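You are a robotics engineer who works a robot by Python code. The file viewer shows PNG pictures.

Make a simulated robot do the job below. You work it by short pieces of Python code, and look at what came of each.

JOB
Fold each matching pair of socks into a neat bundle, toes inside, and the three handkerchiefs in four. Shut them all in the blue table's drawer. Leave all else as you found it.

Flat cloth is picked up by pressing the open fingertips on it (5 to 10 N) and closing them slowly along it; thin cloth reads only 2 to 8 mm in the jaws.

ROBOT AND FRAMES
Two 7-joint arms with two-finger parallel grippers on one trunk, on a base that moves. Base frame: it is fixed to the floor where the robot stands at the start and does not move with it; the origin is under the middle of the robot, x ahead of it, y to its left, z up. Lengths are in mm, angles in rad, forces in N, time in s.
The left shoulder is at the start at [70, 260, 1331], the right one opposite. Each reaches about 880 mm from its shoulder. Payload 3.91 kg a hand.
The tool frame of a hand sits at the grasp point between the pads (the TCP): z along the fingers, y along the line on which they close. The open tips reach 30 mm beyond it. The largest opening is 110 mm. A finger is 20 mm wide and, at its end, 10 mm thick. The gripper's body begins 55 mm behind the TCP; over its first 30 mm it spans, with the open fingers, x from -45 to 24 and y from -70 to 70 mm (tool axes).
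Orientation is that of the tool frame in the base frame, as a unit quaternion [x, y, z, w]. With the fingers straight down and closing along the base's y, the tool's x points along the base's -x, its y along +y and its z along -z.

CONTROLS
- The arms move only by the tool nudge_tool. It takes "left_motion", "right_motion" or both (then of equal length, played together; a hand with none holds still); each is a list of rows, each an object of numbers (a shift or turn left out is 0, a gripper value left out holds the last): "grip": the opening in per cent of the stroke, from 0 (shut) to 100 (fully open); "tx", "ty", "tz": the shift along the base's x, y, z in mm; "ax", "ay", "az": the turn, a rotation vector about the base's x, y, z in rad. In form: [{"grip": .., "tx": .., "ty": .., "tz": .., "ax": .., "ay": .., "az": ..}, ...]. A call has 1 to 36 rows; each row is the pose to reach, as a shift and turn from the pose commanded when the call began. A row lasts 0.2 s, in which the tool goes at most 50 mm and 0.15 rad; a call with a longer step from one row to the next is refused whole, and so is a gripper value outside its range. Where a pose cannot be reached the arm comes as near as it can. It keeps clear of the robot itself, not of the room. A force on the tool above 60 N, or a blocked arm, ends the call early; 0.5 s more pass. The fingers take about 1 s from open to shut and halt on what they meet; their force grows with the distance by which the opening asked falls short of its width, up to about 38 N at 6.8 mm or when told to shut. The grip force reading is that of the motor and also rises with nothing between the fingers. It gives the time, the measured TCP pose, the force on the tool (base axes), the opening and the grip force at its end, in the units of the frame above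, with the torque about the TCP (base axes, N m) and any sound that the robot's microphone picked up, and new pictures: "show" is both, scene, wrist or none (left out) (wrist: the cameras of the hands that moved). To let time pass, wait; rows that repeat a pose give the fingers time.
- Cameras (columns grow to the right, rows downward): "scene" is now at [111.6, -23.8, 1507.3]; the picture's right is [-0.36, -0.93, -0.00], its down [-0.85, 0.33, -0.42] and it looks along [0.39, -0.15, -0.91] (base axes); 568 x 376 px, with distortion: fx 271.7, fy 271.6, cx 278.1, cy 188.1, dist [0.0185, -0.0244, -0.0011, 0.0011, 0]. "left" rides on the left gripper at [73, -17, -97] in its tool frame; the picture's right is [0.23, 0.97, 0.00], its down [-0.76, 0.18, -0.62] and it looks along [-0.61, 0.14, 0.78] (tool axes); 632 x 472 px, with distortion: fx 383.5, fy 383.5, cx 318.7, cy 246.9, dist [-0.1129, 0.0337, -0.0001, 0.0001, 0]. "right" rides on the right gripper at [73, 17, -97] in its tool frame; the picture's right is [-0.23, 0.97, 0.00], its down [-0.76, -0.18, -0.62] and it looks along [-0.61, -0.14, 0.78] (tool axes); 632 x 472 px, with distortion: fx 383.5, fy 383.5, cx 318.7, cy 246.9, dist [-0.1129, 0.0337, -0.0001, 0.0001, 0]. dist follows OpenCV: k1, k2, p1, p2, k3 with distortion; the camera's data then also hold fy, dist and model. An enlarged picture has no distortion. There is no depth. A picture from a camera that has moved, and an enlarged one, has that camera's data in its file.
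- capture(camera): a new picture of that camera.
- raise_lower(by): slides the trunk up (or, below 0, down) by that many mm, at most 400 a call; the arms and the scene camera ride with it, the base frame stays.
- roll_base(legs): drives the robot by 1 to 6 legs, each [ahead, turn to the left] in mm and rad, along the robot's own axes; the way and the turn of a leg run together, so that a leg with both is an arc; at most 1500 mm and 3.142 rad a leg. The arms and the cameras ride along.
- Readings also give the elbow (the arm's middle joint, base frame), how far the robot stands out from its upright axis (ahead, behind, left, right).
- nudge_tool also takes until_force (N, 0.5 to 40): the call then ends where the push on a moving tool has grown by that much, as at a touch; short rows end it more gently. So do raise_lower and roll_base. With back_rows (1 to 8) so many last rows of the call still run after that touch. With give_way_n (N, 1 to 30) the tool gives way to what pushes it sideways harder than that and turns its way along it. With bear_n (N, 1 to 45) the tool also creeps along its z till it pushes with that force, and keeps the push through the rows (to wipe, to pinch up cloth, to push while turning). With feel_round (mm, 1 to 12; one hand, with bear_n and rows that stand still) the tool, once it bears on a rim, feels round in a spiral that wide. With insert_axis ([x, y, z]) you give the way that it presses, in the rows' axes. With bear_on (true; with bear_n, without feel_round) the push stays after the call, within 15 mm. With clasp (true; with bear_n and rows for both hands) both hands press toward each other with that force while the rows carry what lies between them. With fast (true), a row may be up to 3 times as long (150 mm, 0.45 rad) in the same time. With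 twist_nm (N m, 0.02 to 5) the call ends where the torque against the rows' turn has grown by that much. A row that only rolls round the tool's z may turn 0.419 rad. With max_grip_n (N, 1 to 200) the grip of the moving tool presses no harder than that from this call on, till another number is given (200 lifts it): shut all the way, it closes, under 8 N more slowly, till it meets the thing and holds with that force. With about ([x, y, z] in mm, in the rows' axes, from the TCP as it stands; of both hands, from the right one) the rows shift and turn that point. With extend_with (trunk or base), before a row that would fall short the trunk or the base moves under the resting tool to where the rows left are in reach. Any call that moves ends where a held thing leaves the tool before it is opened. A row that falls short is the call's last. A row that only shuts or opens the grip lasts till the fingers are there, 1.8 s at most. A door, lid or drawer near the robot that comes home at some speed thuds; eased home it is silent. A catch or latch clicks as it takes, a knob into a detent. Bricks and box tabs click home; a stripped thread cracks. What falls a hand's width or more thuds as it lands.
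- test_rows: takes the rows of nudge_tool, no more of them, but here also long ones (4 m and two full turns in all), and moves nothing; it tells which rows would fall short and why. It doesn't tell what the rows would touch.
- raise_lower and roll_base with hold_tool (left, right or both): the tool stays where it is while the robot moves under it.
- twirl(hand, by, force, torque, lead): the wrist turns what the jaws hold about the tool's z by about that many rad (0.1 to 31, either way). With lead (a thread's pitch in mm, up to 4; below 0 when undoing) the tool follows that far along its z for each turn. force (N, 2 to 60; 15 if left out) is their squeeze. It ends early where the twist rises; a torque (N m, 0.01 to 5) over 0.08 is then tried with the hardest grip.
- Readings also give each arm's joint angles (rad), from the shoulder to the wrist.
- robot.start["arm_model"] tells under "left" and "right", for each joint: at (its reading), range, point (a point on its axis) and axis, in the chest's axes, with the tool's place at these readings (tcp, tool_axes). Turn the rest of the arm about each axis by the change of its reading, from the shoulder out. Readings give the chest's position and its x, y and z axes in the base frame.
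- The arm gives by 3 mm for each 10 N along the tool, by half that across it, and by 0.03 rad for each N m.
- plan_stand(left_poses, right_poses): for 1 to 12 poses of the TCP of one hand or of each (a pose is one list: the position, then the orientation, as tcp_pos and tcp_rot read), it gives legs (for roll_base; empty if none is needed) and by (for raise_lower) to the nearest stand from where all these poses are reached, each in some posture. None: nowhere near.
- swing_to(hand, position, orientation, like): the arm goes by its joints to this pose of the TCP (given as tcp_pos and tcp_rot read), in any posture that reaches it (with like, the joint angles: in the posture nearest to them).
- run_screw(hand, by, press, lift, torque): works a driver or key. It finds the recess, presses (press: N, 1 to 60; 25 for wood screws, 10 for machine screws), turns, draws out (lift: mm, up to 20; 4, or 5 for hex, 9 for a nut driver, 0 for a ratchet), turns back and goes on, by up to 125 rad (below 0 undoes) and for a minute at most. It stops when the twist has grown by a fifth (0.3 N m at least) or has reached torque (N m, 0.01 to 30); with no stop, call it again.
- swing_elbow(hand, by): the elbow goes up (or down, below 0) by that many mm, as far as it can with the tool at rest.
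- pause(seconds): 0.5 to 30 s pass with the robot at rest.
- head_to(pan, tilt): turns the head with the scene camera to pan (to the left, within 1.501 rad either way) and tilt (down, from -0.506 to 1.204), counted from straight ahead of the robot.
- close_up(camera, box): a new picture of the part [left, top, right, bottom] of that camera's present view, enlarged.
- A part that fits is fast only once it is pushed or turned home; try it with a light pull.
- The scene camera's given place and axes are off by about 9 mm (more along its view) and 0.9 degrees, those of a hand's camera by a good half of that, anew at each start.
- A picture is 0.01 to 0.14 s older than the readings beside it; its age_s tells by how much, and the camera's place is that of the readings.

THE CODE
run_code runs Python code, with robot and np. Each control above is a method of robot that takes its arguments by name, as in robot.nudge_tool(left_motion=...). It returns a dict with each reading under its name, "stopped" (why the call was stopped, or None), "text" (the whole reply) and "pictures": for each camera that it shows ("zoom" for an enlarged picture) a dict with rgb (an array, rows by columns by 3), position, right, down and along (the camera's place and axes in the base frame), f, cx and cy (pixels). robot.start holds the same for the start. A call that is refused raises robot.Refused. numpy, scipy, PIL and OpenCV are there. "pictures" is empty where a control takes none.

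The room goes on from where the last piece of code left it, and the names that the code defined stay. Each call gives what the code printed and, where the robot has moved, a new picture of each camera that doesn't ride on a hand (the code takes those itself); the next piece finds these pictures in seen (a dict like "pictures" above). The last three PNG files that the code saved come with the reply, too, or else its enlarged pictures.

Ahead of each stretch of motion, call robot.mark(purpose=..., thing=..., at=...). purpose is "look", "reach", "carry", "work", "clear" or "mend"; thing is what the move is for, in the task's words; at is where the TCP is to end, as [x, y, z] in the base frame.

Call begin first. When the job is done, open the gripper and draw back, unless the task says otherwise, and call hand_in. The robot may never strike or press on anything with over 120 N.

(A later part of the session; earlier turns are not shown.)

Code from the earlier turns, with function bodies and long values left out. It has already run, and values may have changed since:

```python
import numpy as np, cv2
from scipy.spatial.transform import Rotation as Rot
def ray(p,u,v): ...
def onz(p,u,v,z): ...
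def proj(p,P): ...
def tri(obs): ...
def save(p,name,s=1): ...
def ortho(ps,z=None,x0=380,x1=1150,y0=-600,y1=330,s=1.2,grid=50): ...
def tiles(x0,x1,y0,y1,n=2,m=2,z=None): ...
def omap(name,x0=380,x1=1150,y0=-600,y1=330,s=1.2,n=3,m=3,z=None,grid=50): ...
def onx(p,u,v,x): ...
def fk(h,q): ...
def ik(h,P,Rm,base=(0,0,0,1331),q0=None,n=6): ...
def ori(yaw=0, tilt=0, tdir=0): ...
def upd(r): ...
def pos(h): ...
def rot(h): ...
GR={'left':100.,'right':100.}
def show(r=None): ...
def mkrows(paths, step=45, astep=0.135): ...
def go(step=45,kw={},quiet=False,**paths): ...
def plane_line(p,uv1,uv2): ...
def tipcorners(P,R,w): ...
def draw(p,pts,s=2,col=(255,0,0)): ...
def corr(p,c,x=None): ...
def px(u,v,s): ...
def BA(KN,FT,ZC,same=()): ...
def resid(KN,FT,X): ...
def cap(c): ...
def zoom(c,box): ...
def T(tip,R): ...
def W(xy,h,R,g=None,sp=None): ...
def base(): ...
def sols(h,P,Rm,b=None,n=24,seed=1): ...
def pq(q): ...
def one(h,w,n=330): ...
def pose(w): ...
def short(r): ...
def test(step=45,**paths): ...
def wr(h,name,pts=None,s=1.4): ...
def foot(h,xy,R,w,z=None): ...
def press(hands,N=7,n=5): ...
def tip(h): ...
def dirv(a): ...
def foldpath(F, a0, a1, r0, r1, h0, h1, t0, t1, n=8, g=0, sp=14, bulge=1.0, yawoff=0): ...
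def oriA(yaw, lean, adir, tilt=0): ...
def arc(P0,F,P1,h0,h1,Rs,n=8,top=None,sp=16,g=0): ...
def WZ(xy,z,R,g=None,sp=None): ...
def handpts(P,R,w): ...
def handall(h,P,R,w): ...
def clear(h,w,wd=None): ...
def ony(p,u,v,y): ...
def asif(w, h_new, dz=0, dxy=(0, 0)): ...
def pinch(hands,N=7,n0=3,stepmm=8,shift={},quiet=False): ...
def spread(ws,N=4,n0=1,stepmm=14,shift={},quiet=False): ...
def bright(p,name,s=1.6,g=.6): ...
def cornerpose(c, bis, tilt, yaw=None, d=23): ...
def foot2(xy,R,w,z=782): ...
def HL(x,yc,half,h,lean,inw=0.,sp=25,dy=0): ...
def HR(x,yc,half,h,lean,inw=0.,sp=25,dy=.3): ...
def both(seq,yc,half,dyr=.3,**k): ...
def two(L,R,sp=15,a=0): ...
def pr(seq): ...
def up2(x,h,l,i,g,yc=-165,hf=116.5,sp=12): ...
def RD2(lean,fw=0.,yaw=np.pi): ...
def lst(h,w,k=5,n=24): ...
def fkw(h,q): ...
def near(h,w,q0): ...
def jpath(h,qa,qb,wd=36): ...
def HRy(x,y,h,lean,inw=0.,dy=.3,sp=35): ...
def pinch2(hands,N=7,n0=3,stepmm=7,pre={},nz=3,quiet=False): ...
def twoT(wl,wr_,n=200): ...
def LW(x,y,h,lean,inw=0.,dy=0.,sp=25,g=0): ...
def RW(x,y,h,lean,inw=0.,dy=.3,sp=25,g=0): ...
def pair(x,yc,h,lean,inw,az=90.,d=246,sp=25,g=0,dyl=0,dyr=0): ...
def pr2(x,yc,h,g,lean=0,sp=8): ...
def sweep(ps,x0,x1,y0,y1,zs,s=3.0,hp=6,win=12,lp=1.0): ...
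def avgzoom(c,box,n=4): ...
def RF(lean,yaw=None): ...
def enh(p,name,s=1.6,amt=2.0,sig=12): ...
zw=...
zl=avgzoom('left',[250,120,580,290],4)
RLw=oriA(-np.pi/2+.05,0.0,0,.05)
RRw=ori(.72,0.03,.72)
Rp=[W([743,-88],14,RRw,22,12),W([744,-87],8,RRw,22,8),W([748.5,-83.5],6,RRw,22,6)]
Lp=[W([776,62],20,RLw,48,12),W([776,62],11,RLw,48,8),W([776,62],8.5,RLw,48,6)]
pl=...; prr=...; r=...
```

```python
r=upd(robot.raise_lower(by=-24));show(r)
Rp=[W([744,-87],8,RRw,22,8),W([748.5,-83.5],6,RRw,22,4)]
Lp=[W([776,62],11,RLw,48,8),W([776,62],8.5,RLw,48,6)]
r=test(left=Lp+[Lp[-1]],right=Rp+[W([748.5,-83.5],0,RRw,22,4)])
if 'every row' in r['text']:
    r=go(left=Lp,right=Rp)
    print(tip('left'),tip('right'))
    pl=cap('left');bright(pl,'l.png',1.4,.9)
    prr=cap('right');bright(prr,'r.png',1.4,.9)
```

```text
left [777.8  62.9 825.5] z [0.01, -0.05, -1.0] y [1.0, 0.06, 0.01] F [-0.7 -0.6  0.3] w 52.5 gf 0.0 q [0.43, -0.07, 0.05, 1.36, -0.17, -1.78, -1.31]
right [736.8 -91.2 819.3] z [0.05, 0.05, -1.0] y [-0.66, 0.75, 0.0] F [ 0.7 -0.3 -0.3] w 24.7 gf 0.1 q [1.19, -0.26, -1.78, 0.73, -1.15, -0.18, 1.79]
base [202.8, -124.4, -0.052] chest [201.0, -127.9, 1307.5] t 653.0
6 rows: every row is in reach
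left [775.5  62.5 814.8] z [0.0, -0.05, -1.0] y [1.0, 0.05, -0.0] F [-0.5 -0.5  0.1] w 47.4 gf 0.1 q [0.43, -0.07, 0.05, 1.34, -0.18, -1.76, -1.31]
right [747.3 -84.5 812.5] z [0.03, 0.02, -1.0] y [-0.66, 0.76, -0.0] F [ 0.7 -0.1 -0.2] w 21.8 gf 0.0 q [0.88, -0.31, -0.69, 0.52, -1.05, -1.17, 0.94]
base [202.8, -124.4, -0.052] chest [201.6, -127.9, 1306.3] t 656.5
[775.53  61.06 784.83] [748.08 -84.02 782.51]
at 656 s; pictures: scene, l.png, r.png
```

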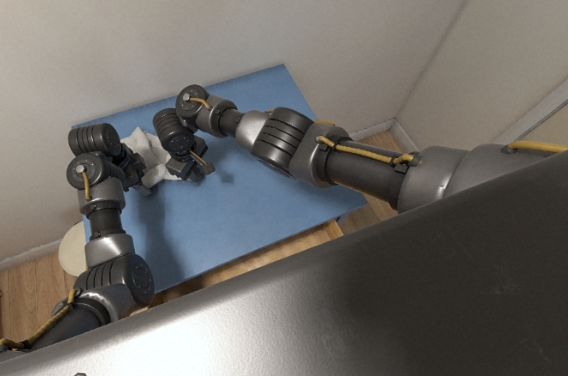

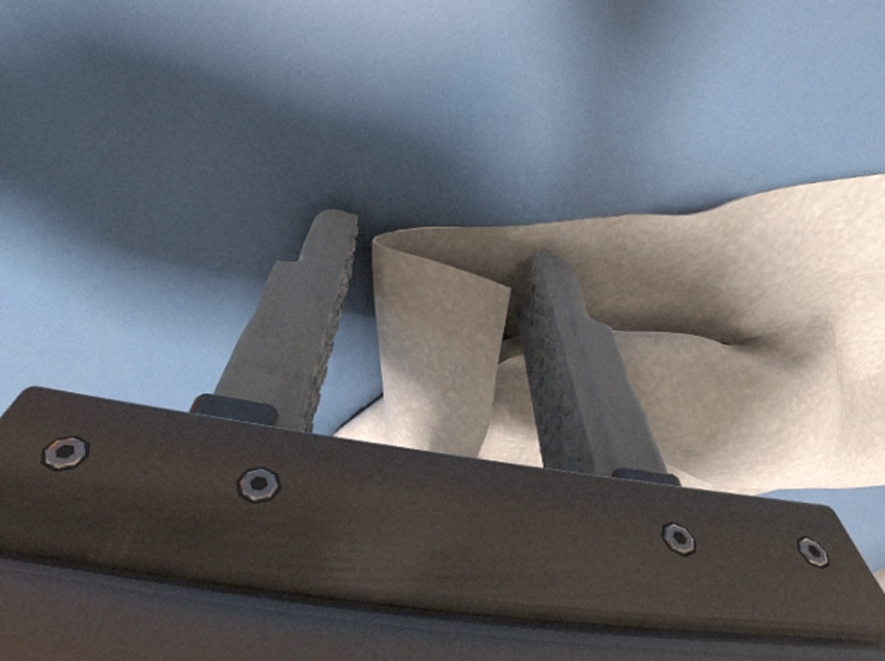

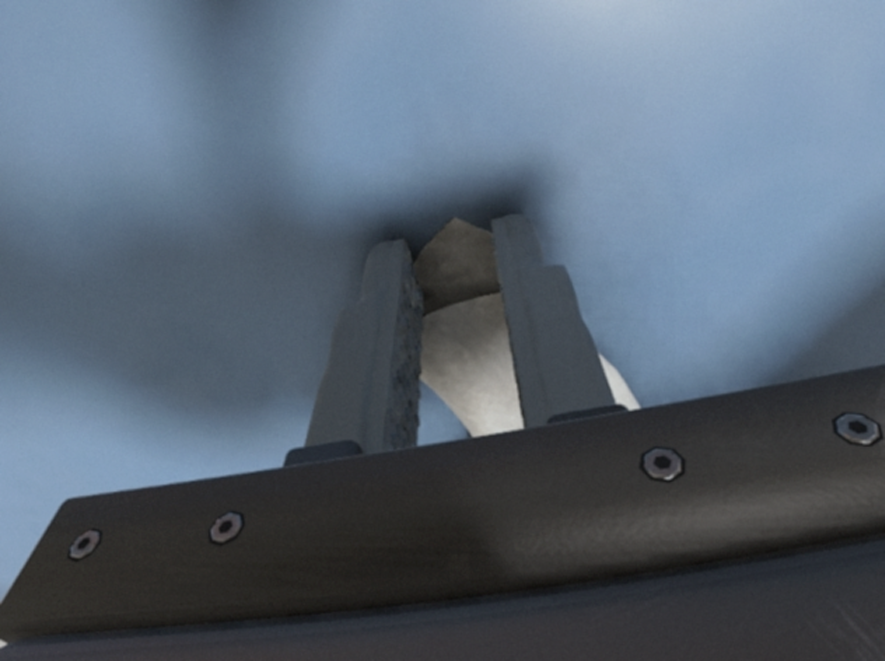

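```python
r=pinch2(['right'],7,n0=4,stepmm=5)
rows=[]
for i,w in enumerate([42,35,28,21,14,12,0,0,0]):
    wc=[46,40,33,26,19,13,6,2,2][i]
    rows.append(dict(tx=float(-(48-wc)/2*.86),grip=w/1.1))
r=upd(robot.nudge_tool(left_motion=rows));GR['left']=0;show(r)
pl=cap('left');bright(pl,'l.png',1.4,.9)
prr=cap('right');bright(prr,'r.png',1.4,.9)
```

```text
left [775.2  62.7 815. ] z [0.0, -0.05, -1.0] y [1.0, 0.05, -0.0] F [-0.6 -0.3  0.3] w 47.4 gf 0.1 q [0.43, -0.07, 0.05, 1.34, -0.18, -1.76, -1.31]
right [747.3 -83.7 811.7] z [0.02, 0.02, -1.0] y [-0.66, 0.75, 0.0] F [0.6 0.  5.9] w 0.9 gf 4.2 q [0.88, -0.31, -0.69, 0.52, -1.04, -1.16, 0.93]
base [202.8, -124.4, -0.052] chest [200.9, -127.8, 1306.3] t 663.4
right tip [748.02 -83.05 781.72] w 0.9 gf 4.2
left [755.2  63.1 816.3] z [-0.0, -0.05, -1.0] y [1.0, 0.05, -0.0] F [ 0.2 -0.6  2.4] w 2.9 gf 6.8 q [0.37, -0.08, 0.06, 1.43, -0.19, -1.8, -1.32]
right [747.3 -83.7 811.7] z [0.02, 0.02, -1.0] y [-0.66, 0.75, 0.0] F [0.9 0.1 6.5] w 0.9 gf 3.2 q [0.88, -0.31, -0.69, 0.52, -1.04, -1.16, 0.92]
base [202.8, -124.4, -0.052] chest [200.6, -127.8, 1306.3] t 665.6
at 666 s; pictures: scene, l.png, r.png
```

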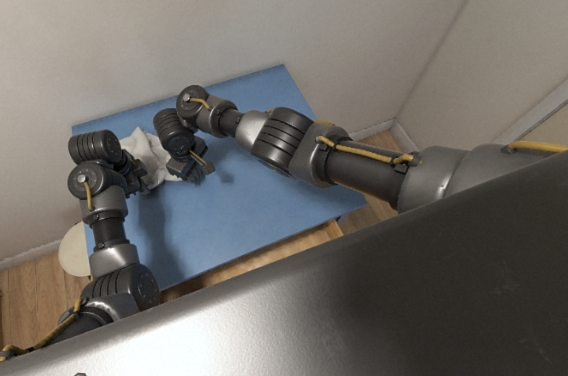

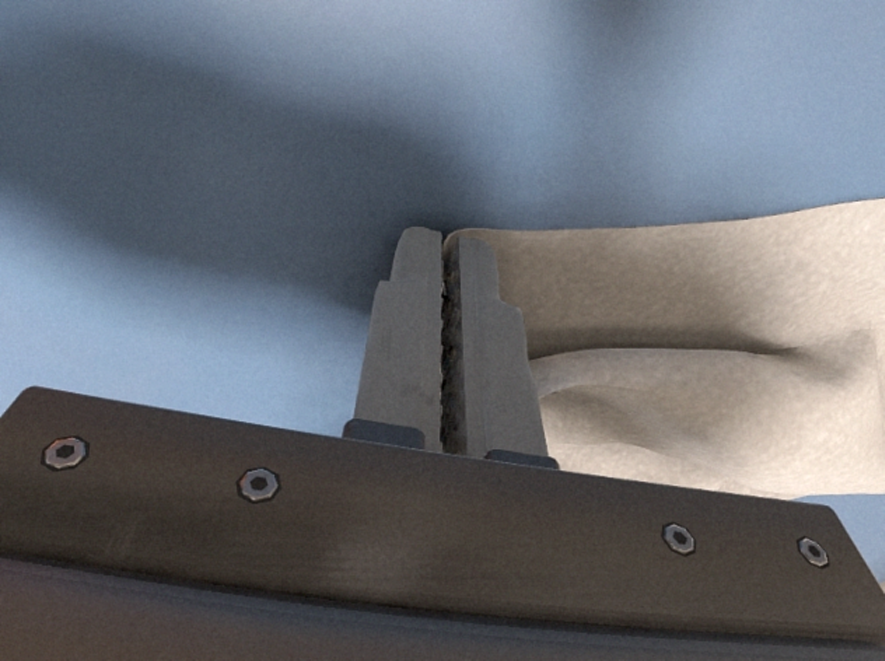

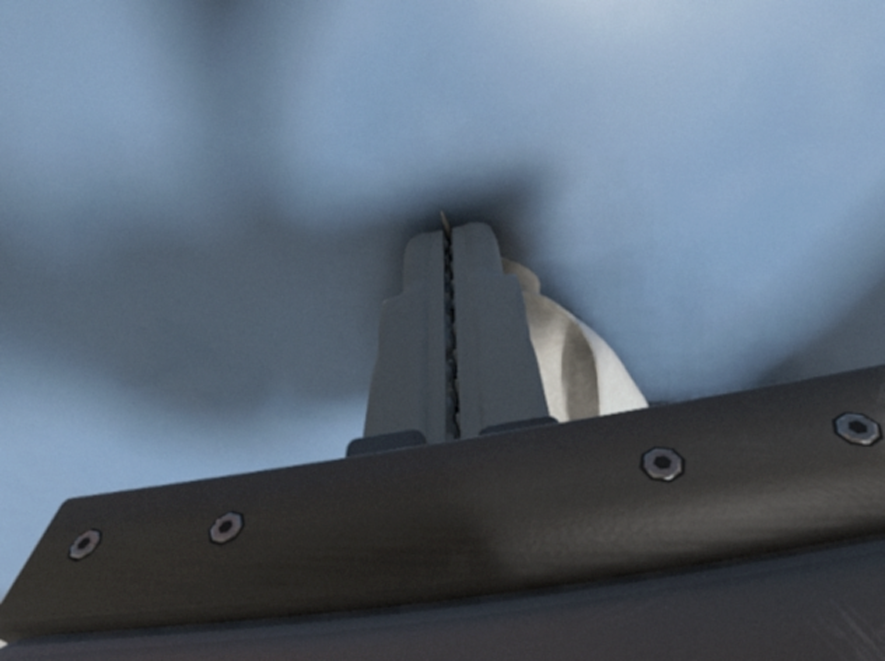

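```python
Lp=[W([755,60],30,oriA(-np.pi/2+.05,0.03,0,.05),0,10),W([735,35],85,oriA(-np.pi/2+.03,.25,0,.05),0,16),W([715,15],140,oriA(-np.pi/2,.42,0,.05),0,18)]
Rp=[W([746,-86],30,ori(.8,.08,.72),0,10),W([730,-125],85,oriA(1.3,.2,0,.15),0,16),W([712,-170],140,oriA(1.8,.4,0,.2),0,18)]
r=test(left=Lp,right=Rp)
if 'every row' in r['text']:
    robot.mark(purpose='work',thing='white handkerchief (lift by two corners to open it)',at=[700,-240,1080])
    r=go(left=Lp,right=Rp)
    pl=cap('left');bright(pl,'l.png',1.4,.9)
    prr=cap('right');bright(prr,'r.png',1.4,.9)
    z=zoom('scene',[90,90,290,230]); bright(z,'s.png',1.4,1.0)
```

```text
13 rows: every row is in reach
STOPPED stopped in row 3 (right hand): the held thing left the tool; the commanded pose is now the measured one
left [754.9  60.9 832.6] z [0.02, -0.05, -1.0] y [1.0, 0.05, 0.02] F [-0.4 -0.7  0.2] w 2.6 gf 5.8 q [0.36, -0.09, 0.05, 1.49, -0.19, -1.83, -1.31]
right [744.5 -87.9 829.8] z [0.05, 0.05, -1.0] y [-0.71, 0.71, -0.01] F [ 0.9 -0.4 -0.6] w 0.0 gf 0.0 q [0.94, -0.26, -0.9, 0.62, -1.26, -0.97, 1.18]
base [202.8, -124.4, -0.052] chest [201.4, -127.9, 1306.0] t 667.3
at 667 s; pictures: scene, l.png, r.png, s.png
```

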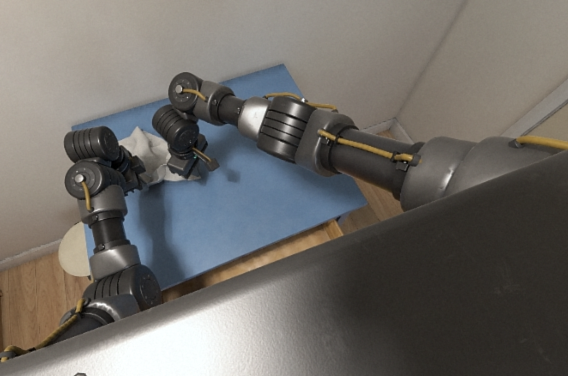

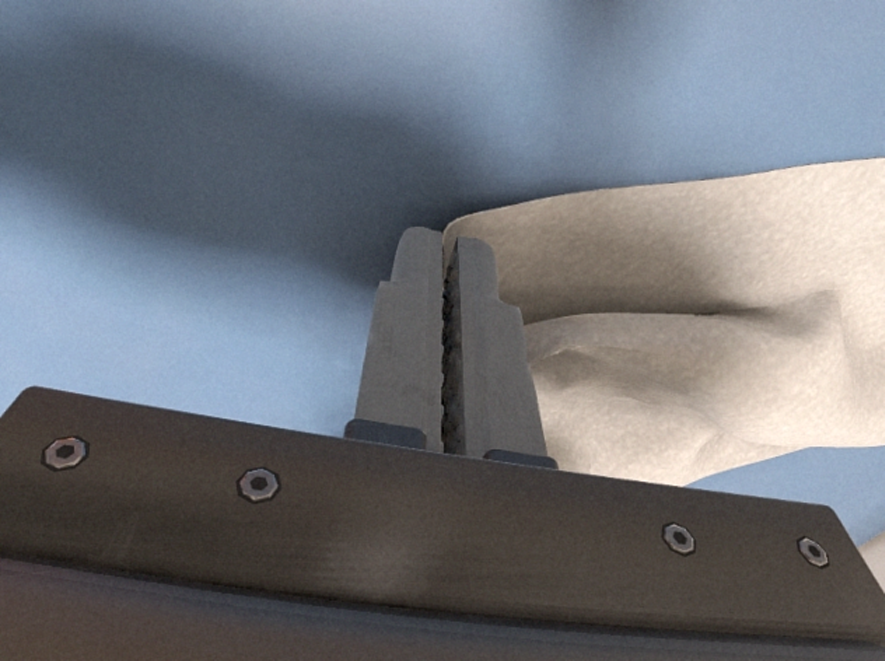

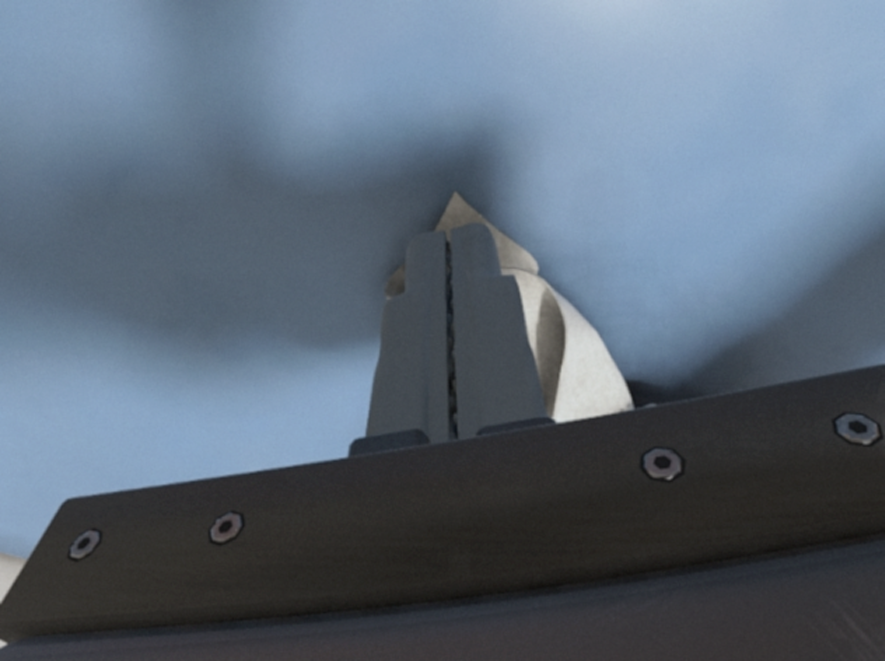

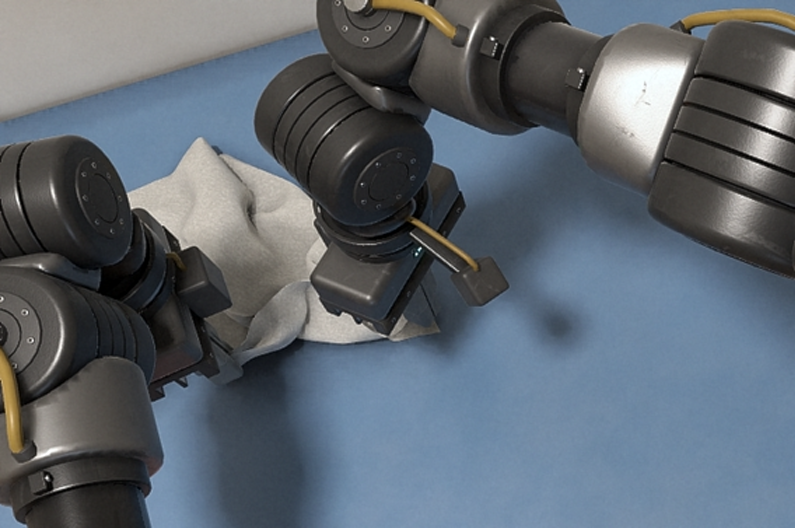

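```python
Lp=[W([775,55],60,oriA(-np.pi/2+.05,0.1,0,.05),0,14),W([822,40],112,oriA(-np.pi/2+.05,.25,0,.05),0,14)]
Rp=[W([738,-96],34,ori(.8,.1,.72),20,14),W([728,-106],42,ori(.9,.12,.72),34,14)]
r=test(left=Lp,right=Rp)
if 'every row' in r['text']:
    robot.mark(purpose='mend',thing='white handkerchief (corner slipped; uncover it and pinch again)',at=[750,-78,812])
    r=go(left=Lp,right=Rp)
    prr=cap('right');bright(prr,'r.png',1.4,.9)
    pl=cap('left');bright(pl,'l.png',1.4,.9)
    z=zoom('scene',[100,110,240,210]); bright(z,'s.png',1.4,1.0)
```

```text
8 rows: every row is in reach
left [815.3  41.9 918.2] z [0.25, -0.05, -0.97] y [0.97, 0.05, 0.25] F [-0.7 -0.4  0. ] w 2.6 gf 6.1 q [0.47, -0.09, -0.0, 1.58, -0.19, -1.8, -1.26]
right [ 725.9 -108.4  848.7] z [0.09, 0.08, -0.99] y [-0.78, 0.62, -0.03] F [ 1.2 -0.4 -0.6] w 34.3 gf 0.1 q [0.94, -0.14, -1.04, 0.94, -1.46, -0.87, 1.42]
base [202.8, -124.4, -0.052] chest [201.7, -128.0, 1305.5] t 669.2
at 670 s; pictures: scene, r.png, l.png, s.png
```

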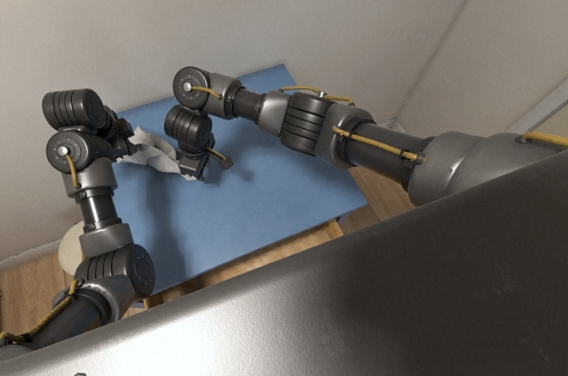

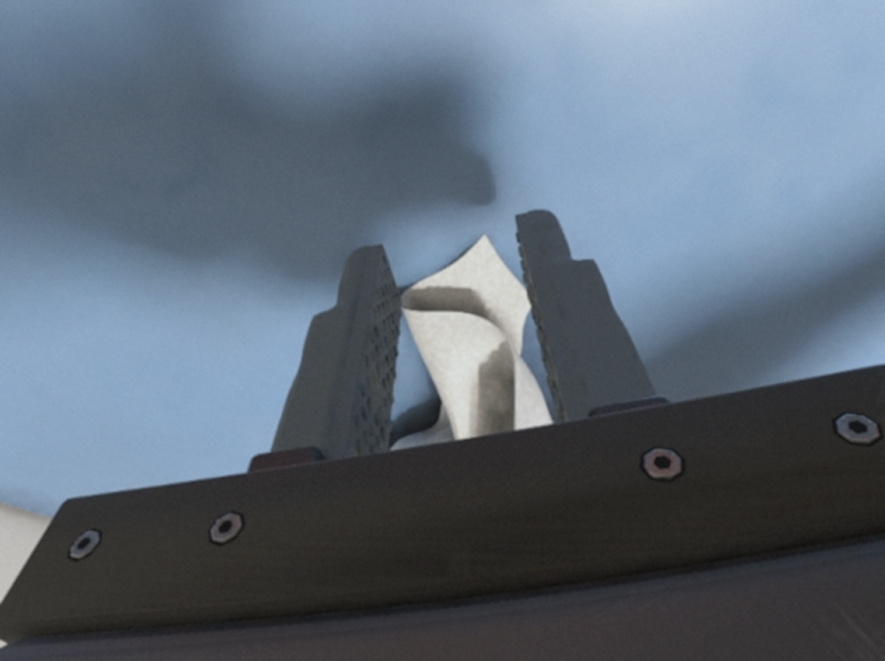

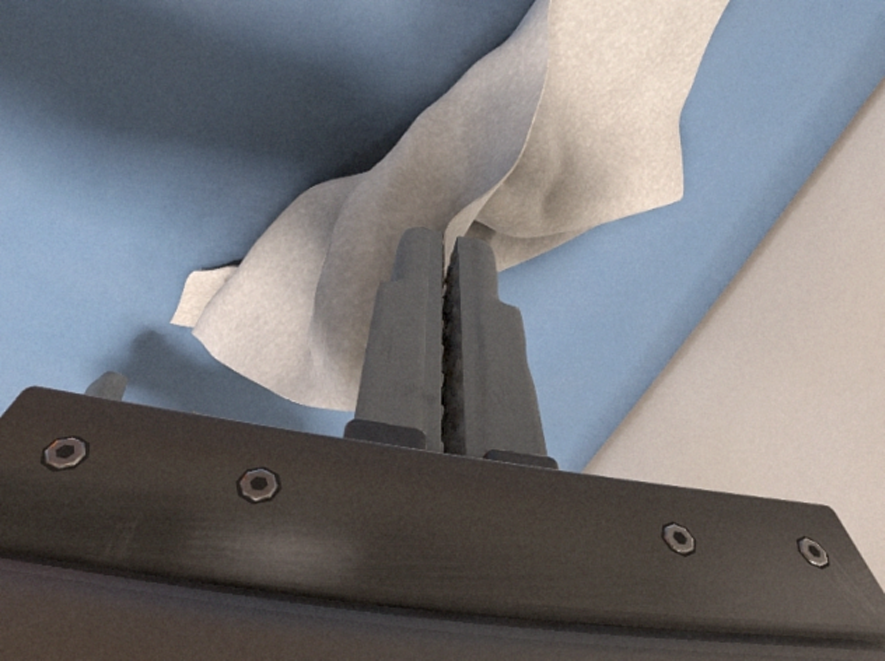

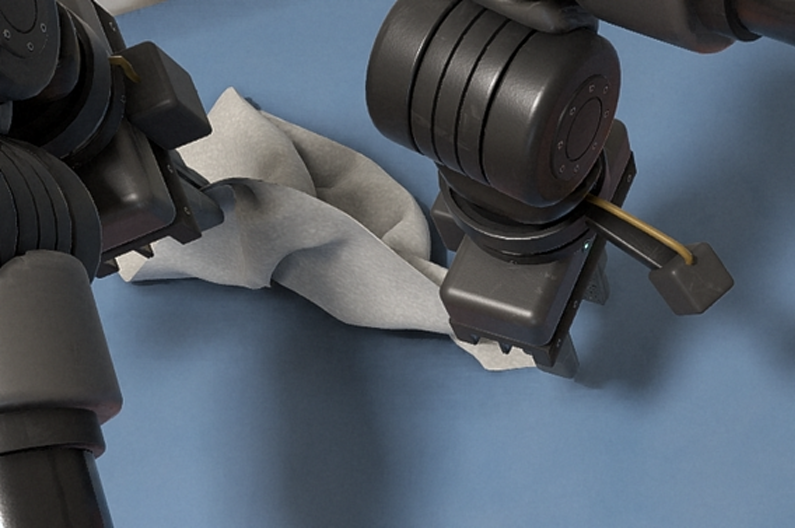

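```python
zr=avgzoom('right',[260,140,420,300],4); bright(zr,'r.png',1.8,1.4)
zl2=avgzoom('left',[100,150,260,300],4); bright(zl2,'l.png',1.8,1.6)
print('W1',tri([(prr,*px(485,234,1.4)),(pl,*px(171,323,1.4))]))
print('bend',tri([(prr,*px(498,328,1.4)),(pl,*px(194,335,1.4))]))
print('left pt',tri([(prr,*px(530,308,1.4)),(pl,*px(189,271,1.4))]))
for uv in [(485,234),(402,298),(530,308),(523,355)]: print(uv,onz(prr,*px(*uv,1.4),781).round(1))
```

```text
W1 (array([735.33, -86.52, 778.1 ]), [0.3, 0.3])
bend (array([749.39, -70.51, 803.34]), [0.1, 0.1])
left pt (array([747.06, -51.25, 780.34]), [2.0, 2.0])
(485, 234) [734.3 -88.  781. ]
(402, 298) [774.8 -93.8 781. ]
(530, 308) [748.7 -52.3 781. ]
(523, 355) [769.2 -36.1 781. ]
at 670 s; pictures: r.png, l.png
```

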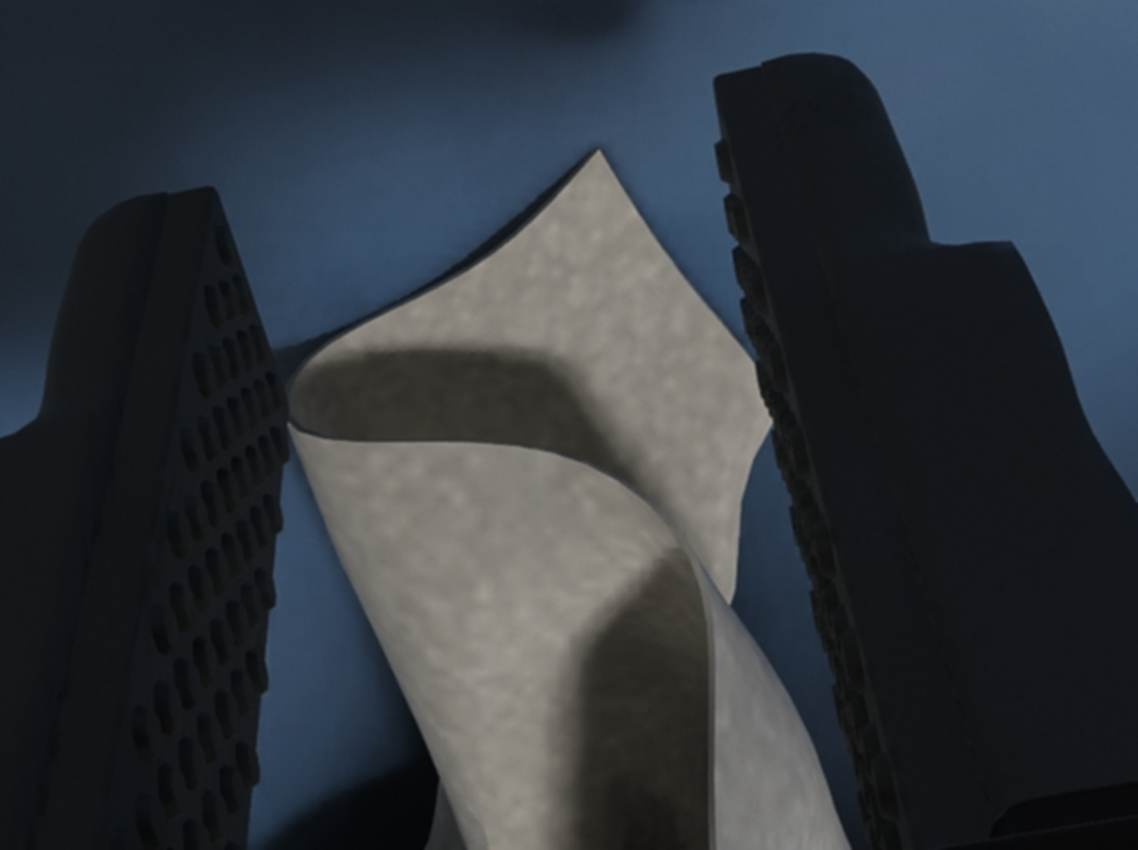

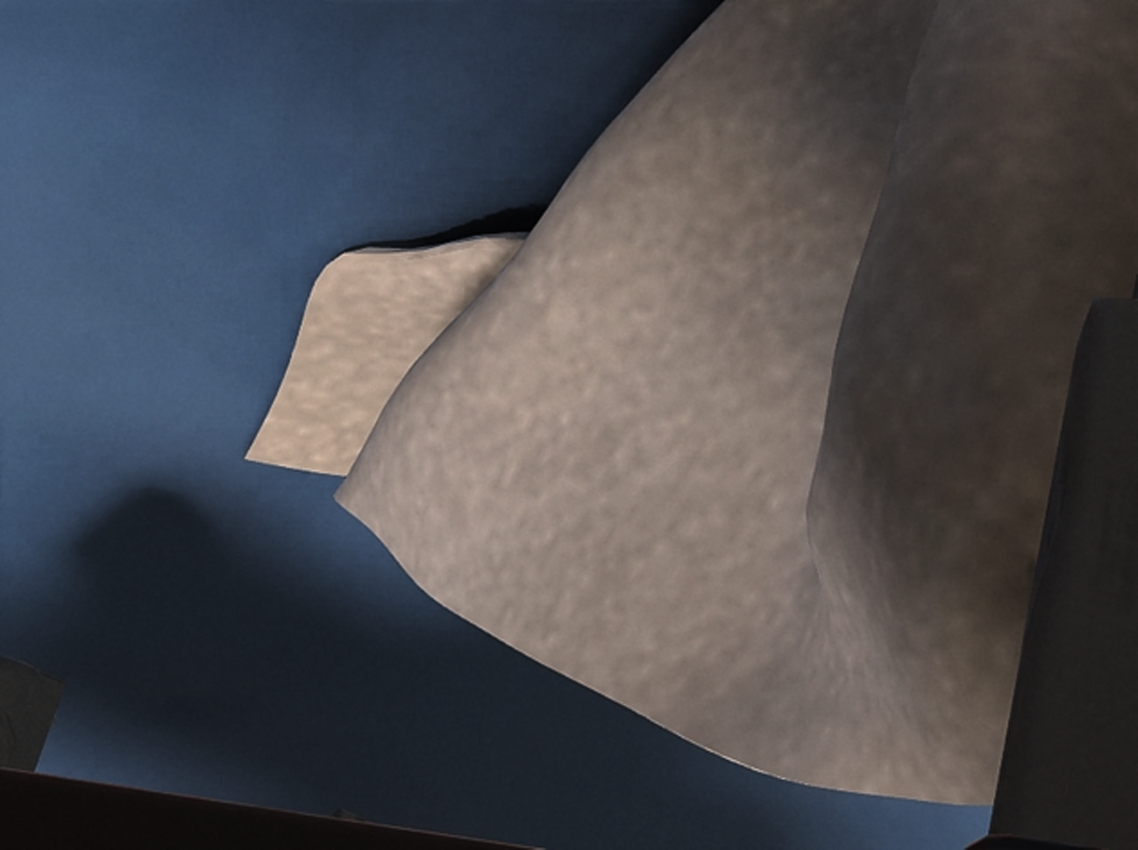

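```python
Lp=[W([810,25],180,oriA(-np.pi/2+.05,.35,0,.05),0,20),W([770,-15],275,oriA(-np.pi/2+.05,.55,0,.05),0,20)]
Rp=[W([705,-140],85,ori(1.0,.45,.85),34,20),W([690,-175],125,ori(1.05,.8,1.05),36,20)]
r=test(left=Lp,right=Rp)
if 'every row' in r['text']:
    robot.mark(purpose='mend',thing='white handkerchief (lift so the second corner hangs free)',at=[755,-15,1078])
    r=go(left=Lp,right=Rp)
    prr=cap('right');bright(prr,'r.png',1.4,1.0)
    pl=cap('left');bright(pl,'l.png',1.4,1.0)
    z=zoom('scene',[80,90,260,220]); bright(z,'s.png',1.4,1.0)
```

```text
10 rows: left hand would fall short: row 8, 9, 10 (row 8: joint 6 at its end; short by 6.0 mm and 0.0 rad; another posture of the arm reaches the last pose; )
at 670 s; pictures: scene
```

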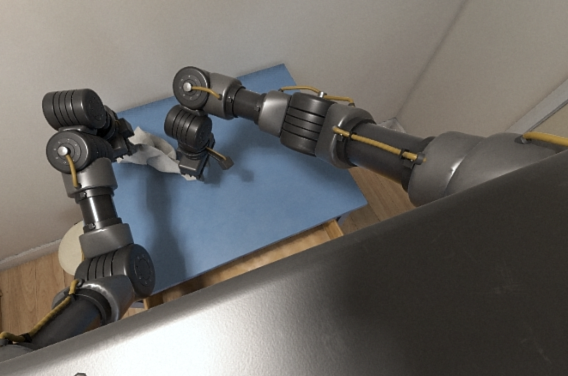

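```python
Lp=[W([812,25],180,oriA(-np.pi/2+.05,.5,0,.05),0,20),W([775,-15],275,oriA(-np.pi/2+.05,.85,0,.05),0,20)]
r=test(left=Lp,right=Rp)
if 'every row' in r['text']:
    robot.mark(purpose='mend',thing='white handkerchief (lift so the second corner hangs free)',at=[752,-15,1072])
    r=go(left=Lp,right=Rp)
    prr=cap('right');bright(prr,'r.png',1.4,1.0)
    pl=cap('left');bright(pl,'l.png',1.4,1.0)
    z=zoom('scene',[80,90,260,220]); bright(z,'s.png',1.4,1.0)
```

```text
10 rows: every row is in reach
left [ 751.5  -14.1 1071.2] z [0.75, -0.04, -0.66] y [0.66, 0.05, 0.75] F [-0.8 -0.5  0.1] w 2.6 gf 6.1 q [0.42, 0.12, -0.43, 2.22, -0.32, -1.79, -0.73]
right [ 678.9 -193.5  923.2] z [0.35, 0.62, -0.7] y [-0.87, 0.49, 0.0] F [ 0.9 -0.1 -0.7] w 34.3 gf 0.0 q [0.74, 0.55, -1.1, 1.93, -0.84, -0.56, 1.18]
base [202.8, -124.4, -0.052] chest [201.9, -127.7, 1305.2] t 672.2
at 674 s; pictures: scene, r.png, l.png, s.png
```

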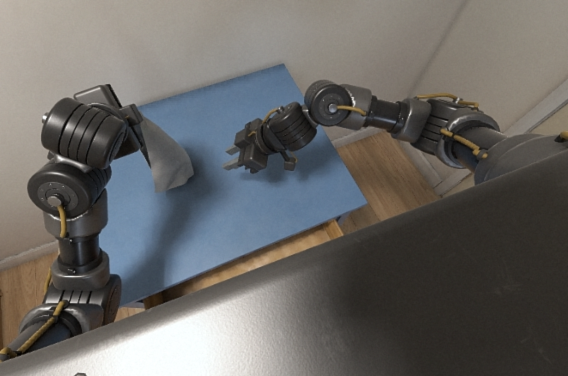

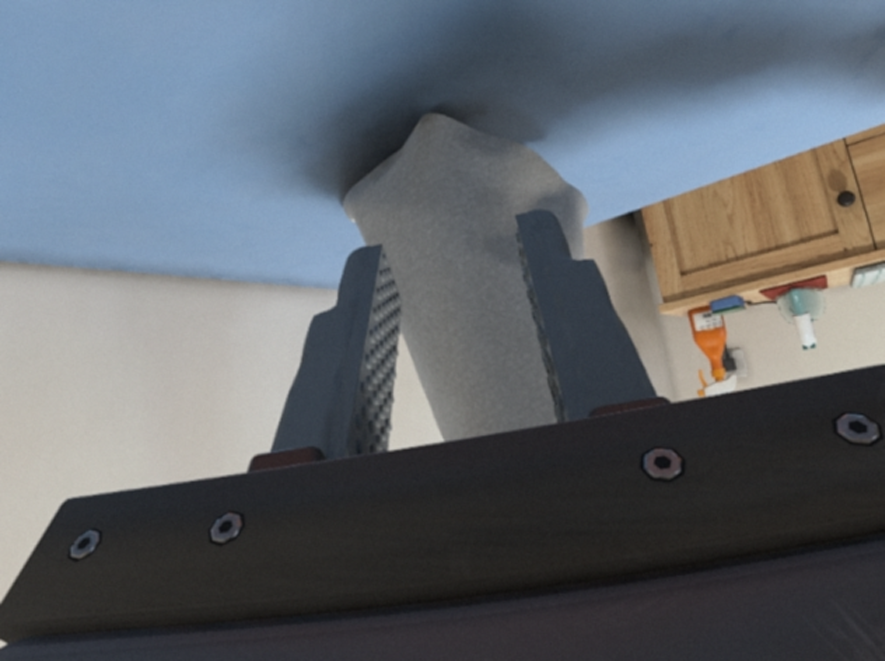

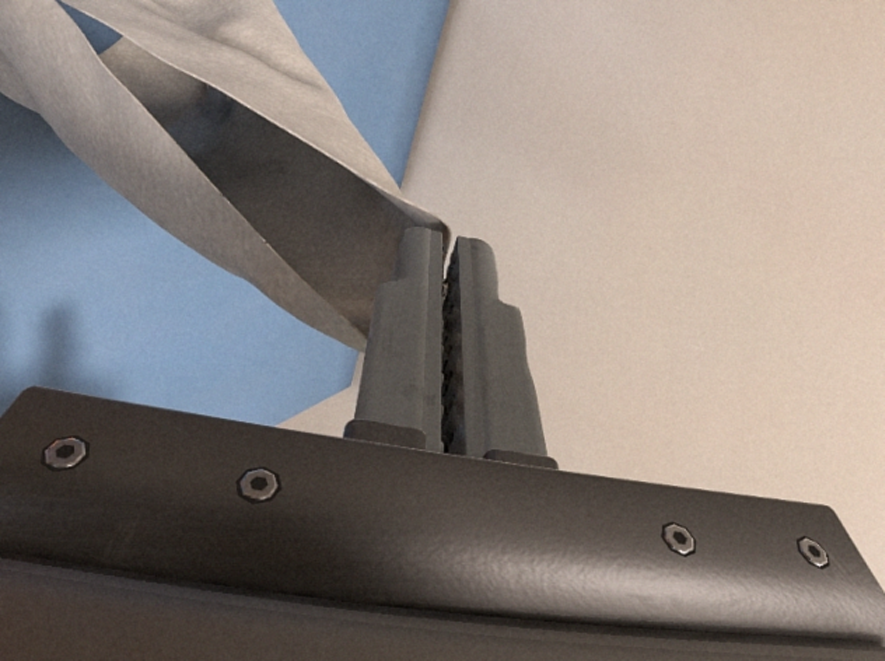

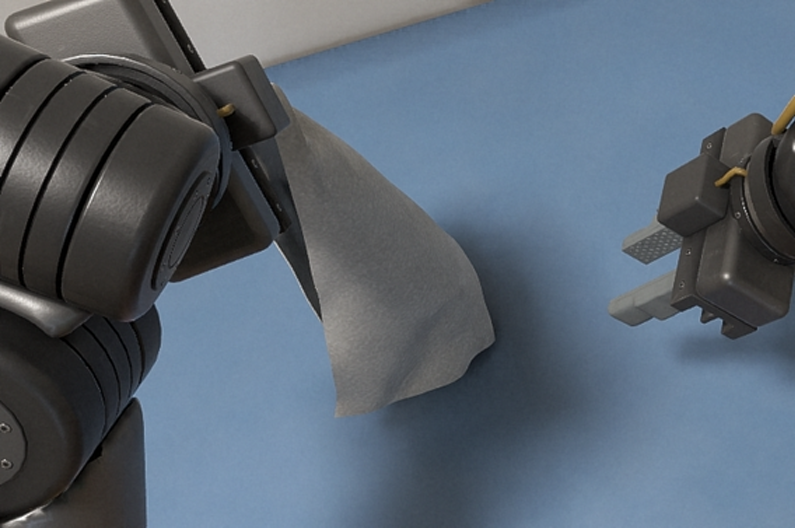

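```python
zs=avgzoom('scene',[135,140,205,200],4); bright(zs,'s.png',1.7,0.9)
zr=avgzoom('right',[230,60,440,200],4); bright(zr,'r.png',1.7,0.8)
zl2=avgzoom('left',[0,0,200,160],4); bright(zl2,'l.png',1.5,0.9)
```

```text
at 674 s; pictures: s.png, r.png, l.png
```

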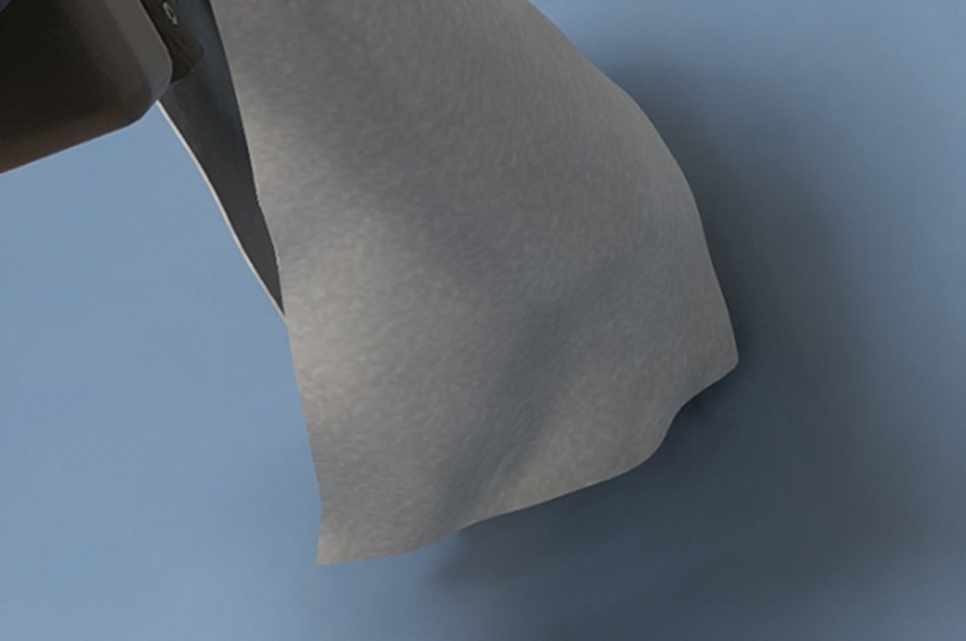

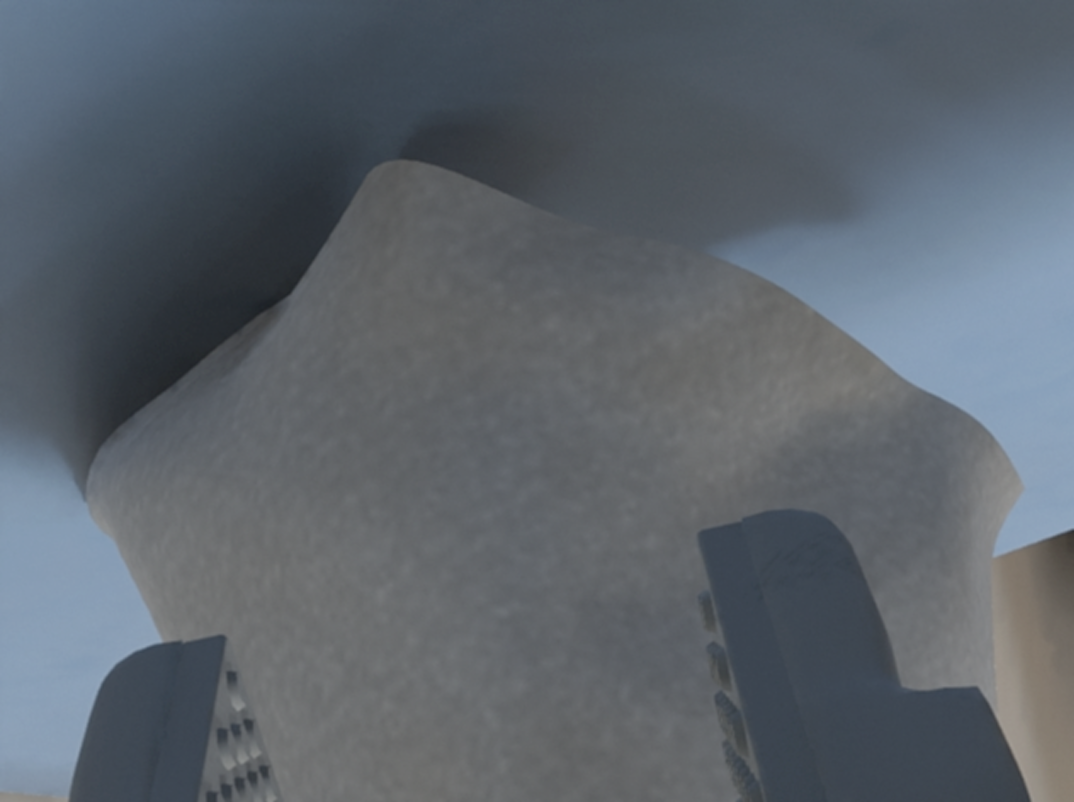

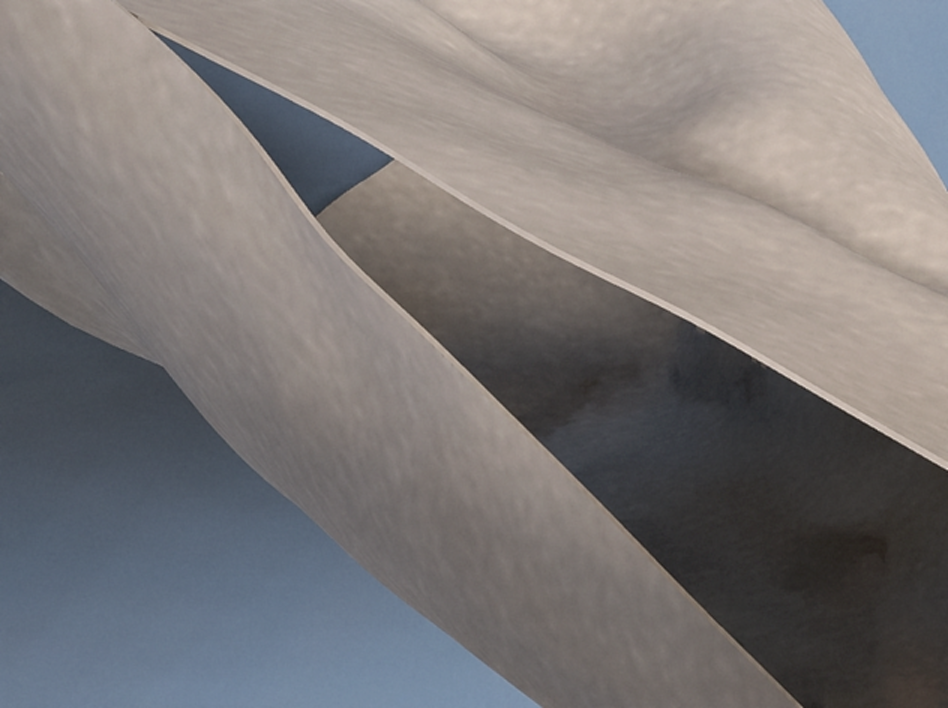

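```python
print('W1',tri([(zs,*px(317,564,1.7)),(zr,*px(1023,488,1.7))]))
print('low bulge',tri([(zs,*px(738,360,1.7)),(zr,*px(400,160,1.7))]))
print('mid',tri([(zs,*px(650,460,1.7)),(zr,*px(760,275,1.7))]))
print('mid2',tri([(zs,*px(465,527,1.7)),(zr,*px(915,385,1.7))]))
# match edge curves by epipolar search
def ray(p,u,v):
    o=np.array(p['position']);q=onz(p,u,v,o[2]-100);d=q-o;return o,d/np.linalg.norm(d)
def curve_match(pa,ptsa,pb,ptsb):
    B=np.array(ptsb,float);t=np.linspace(0,len(B)-1,200);Bi=np.c_[np.interp(t,range(len(B)),B[:,0]),np.interp(t,range(len(B)),B[:,1])]
    for a in ptsa:
        res=[tri([(pa,*a),(pb,*b)]) for b in Bi];k=int(np.argmin([r_[1][0] for r_ in res]));print(np.round(a),res[k][0].round(),res[k][1],k)
print('vertical edge')
curve_match(zs,[px(*u,1.7) for u in [(322,520),(310,450),(285,320),(258,200),(240,110),(212,0)]],zl2,[px(*u,1.5) for u in [(120,0),(230,110),(316,215),(440,345),(600,505),(802,706)]])
print('lower edge')
curve_match(zs,[px(*u,1.7) for u in [(360,560),(420,548),(465,527),(560,497),(650,460),(690,403)]],zr,[px(*u,1.7) for u in [(1023,488),(980,425),(915,385),(850,335),(780,285),(700,250),(560,215),(400,160)]])
```

```text
W1 (array([711.39,  28.36, 832.62]), [1.9, 1.9])
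low bulge (array([753.66, -78.46, 788.99]), [1.9, 1.9])
mid (array([715.6 , -52.29, 816.88]), [1.1, 1.1])
mid2 (array([713.82,  -5.09, 821.31]), [1.9, 1.9])
vertical edge
Traceback (most recent call last):
  File "code2", line 12, in onz
    o,d=ray(p,u,v); return o+d*(z-o[2])/d[2]
        ~~~^^^^^^^
  File "code277", line 7, in ray
    o=np.array(p['position']);q=onz(p,u,v,o[2]-100);d=q-o;return o,d/np.linalg.norm(d)
                                ~~~^^^^^^^^^^^^^^^^
  File "code2", line 12, in onz
    o,d=ray(p,u,v); return o+d*(z-o[2])/d[2]
        ~~~^^^^^^^
  File "code277", line 7, in ray
    o=np.array(p['position']);q=onz(p,u,v,o[2]-100);d=q-o;return o,d/np.linalg.norm(d)
                                ~~~^^^^^^^^^^^^^^^^
RecursionError: maximum recursion depth exceeded
at 674 s; pictures: none, as the robot has not moved
```

```python
import linecache
src=''.join(linecache.getlines('code2'))
i=src.find('def ray');j=src.find('\ndef ',i+5)
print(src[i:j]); exec(src[i:j],globals())
print('W1',tri([(zs,*px(317,564,1.7)),(zr,*px(1023,488,1.7))]))
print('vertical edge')
curve_match(zs,[px(*u,1.7) for u in [(322,520),(310,450),(285,320),(258,200),(240,110),(212,0)]],zl2,[px(*u,1.5) for u in [(120,0),(230,110),(316,215),(440,345),(600,505),(802,706)]])
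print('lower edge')
curve_match(zs,[px(*u,1.7) for u in [(360,560),(420,548),(465,527),(560,497),(650,460),(690,403)]],zr,[px(*u,1.7) for u in [(1023,488),(980,425),(915,385),(850,335),(780,285),(700,250),(560,215),(400,160)]])
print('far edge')
curve_match(zs,[px(*u,1.7) for u in [(283,315),(235,235),(200,165),(160,103)]],zl2,[px(*u,1.5) for u in [(100,0),(150,30),(395,160),(560,255),(700,330),(947,468)]])
```

```text
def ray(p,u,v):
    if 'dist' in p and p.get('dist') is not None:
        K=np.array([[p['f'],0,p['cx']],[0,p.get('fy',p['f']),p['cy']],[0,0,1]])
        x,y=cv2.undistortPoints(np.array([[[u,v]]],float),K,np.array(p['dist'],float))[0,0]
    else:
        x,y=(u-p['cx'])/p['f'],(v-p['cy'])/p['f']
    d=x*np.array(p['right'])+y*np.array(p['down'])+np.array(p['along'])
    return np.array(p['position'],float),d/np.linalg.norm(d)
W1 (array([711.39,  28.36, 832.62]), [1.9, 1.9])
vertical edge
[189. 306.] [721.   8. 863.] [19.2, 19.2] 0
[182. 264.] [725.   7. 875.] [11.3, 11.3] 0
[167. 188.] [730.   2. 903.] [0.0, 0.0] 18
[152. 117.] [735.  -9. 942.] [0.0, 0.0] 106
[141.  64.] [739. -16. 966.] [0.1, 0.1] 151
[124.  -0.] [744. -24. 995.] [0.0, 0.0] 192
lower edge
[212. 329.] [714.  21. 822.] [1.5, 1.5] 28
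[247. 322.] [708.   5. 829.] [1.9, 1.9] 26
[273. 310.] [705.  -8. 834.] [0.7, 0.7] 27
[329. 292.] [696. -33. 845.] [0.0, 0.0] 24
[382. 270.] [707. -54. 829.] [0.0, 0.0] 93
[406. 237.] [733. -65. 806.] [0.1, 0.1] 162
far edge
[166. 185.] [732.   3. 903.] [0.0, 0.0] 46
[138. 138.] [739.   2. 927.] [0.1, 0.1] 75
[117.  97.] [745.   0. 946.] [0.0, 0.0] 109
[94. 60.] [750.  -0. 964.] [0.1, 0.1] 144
at 674 s; pictures: none, as the robot has not moved
```

```python
def rollL(yaw,lean): return Rot.from_rotvec([0,-lean,0]).as_matrix()@ori(yaw)
Lp=[W([790,-35],300,rollL(-.8,.88),0,15),W([810,-55],320,rollL(.1,.9),0,15)]
Rp=[W([660,-165],135,ori(.75,.85,.75),36,20),W([640,-125],150,ori(.35,.9,.35),36,20)]
r=test(left=Lp,right=Rp)
print(rollL(-np.pi/2,.85).round(2),rot('left').round(2))
```

```text
13 rows: left hand would fall short: row 3, 4, 5, 6, 7, 8, 9, 10, 11, 12, 13 (row 3: the arm would meet the robot's body; short by 7.0 mm and 0.157 rad; another posture of the arm reaches the last pose; )
[[-0.    0.66  0.75]
 [ 1.    0.    0.  ]
 [-0.    0.75 -0.66]] [[ 0.    0.66  0.75]
 [ 1.    0.05 -0.04]
 [-0.07  0.75 -0.66]]
at 674 s; pictures: scene
```

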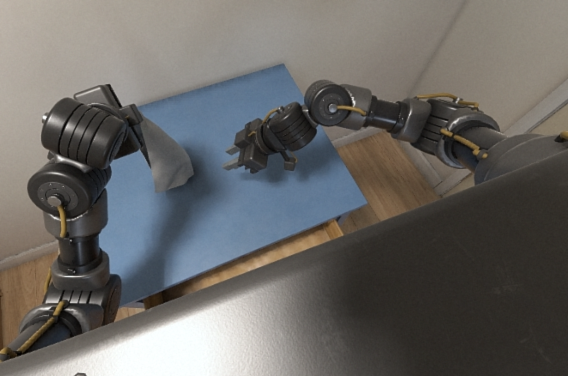

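```python
def rollL(yaw,lean,az=0.): return Rot.from_rotvec([0,0,az]).as_matrix()@Rot.from_rotvec([0,-lean,0]).as_matrix()@ori(yaw)
for (x,y,h,ln,az) in [(800,-15,315,.9,0),(800,10,315,.9,0),(810,-20,315,.92,-.15),(820,-40,315,.92,-.25),(830,0,315,.85,0)]:
    Lp=[W([(775+x)/2,(y-15)/2],(275+h)/2,rollL(-.75,(ln+.85)/2,az/2),0,15),W([x,y],h,rollL(.1-az,ln,az),0,15)]
    print(x,y,h,ln,az,end=' ');r=test(left=Lp)
r=test(right=Rp)
for (x,y,h,yw,t) in [(770,-20,100,.3,.9),(770,-20,100,.1,.9),(770,-20,100,.5,1.0),(770,0,100,.3,.9)]:
    print(x,y,h,yw,t,end=' ');r=test(right=Rp+[W([x,y],h,ori(yw,t,yw),36,20)])
```

```text
800 -15 315 0.9 0 13 rows: left hand would fall short: row 3, 4, 5, 6, 7, 8, 9, 10, 11, 12, 13 (row 3: the arm would meet the robot's body; short by 4.0 mm and 0.14 rad; another posture of the arm reaches the last pose; )
800 10 315 0.9 0 13 rows: left hand would fall short: row 3, 4, 5, 6, 7, 8, 9, 10, 11, 12, 13 (row 3: the arm would meet the robot's body; short by 4.0 mm and 0.122 rad; another posture of the arm reaches the last pose; )
810 -20 315 0.92 -0.15 14 rows: left hand would fall short: row 4, 5, 6, 7, 8, 9, 10, 11, 12, 13, 14 (row 4: the arm would meet the robot's body; short by 4.0 mm and 0.105 rad; another posture of the arm reaches the last pose; )
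820 -40 315 0.92 -0.25 14 rows: every row is in reach
830 0 315 0.85 0 13 rows: left hand would fall short: row 3, 4, 5, 6, 7, 8, 9, 10, 11, 12, 13 (row 3: the arm would meet the robot's body; short by 5.0 mm and 0.105 rad; another posture of the arm reaches the last pose; )
6 rows: every row is in reach
770 -20 100 0.3 0.9 15 rows: every row is in reach
770 -20 100 0.1 0.9 15 rows: every row is in reach
770 -20 100 0.5 1.0 15 rows: every row is in reach
770 0 100 0.3 0.9 16 rows: every row is in reach
at 674 s; pictures: scene
```

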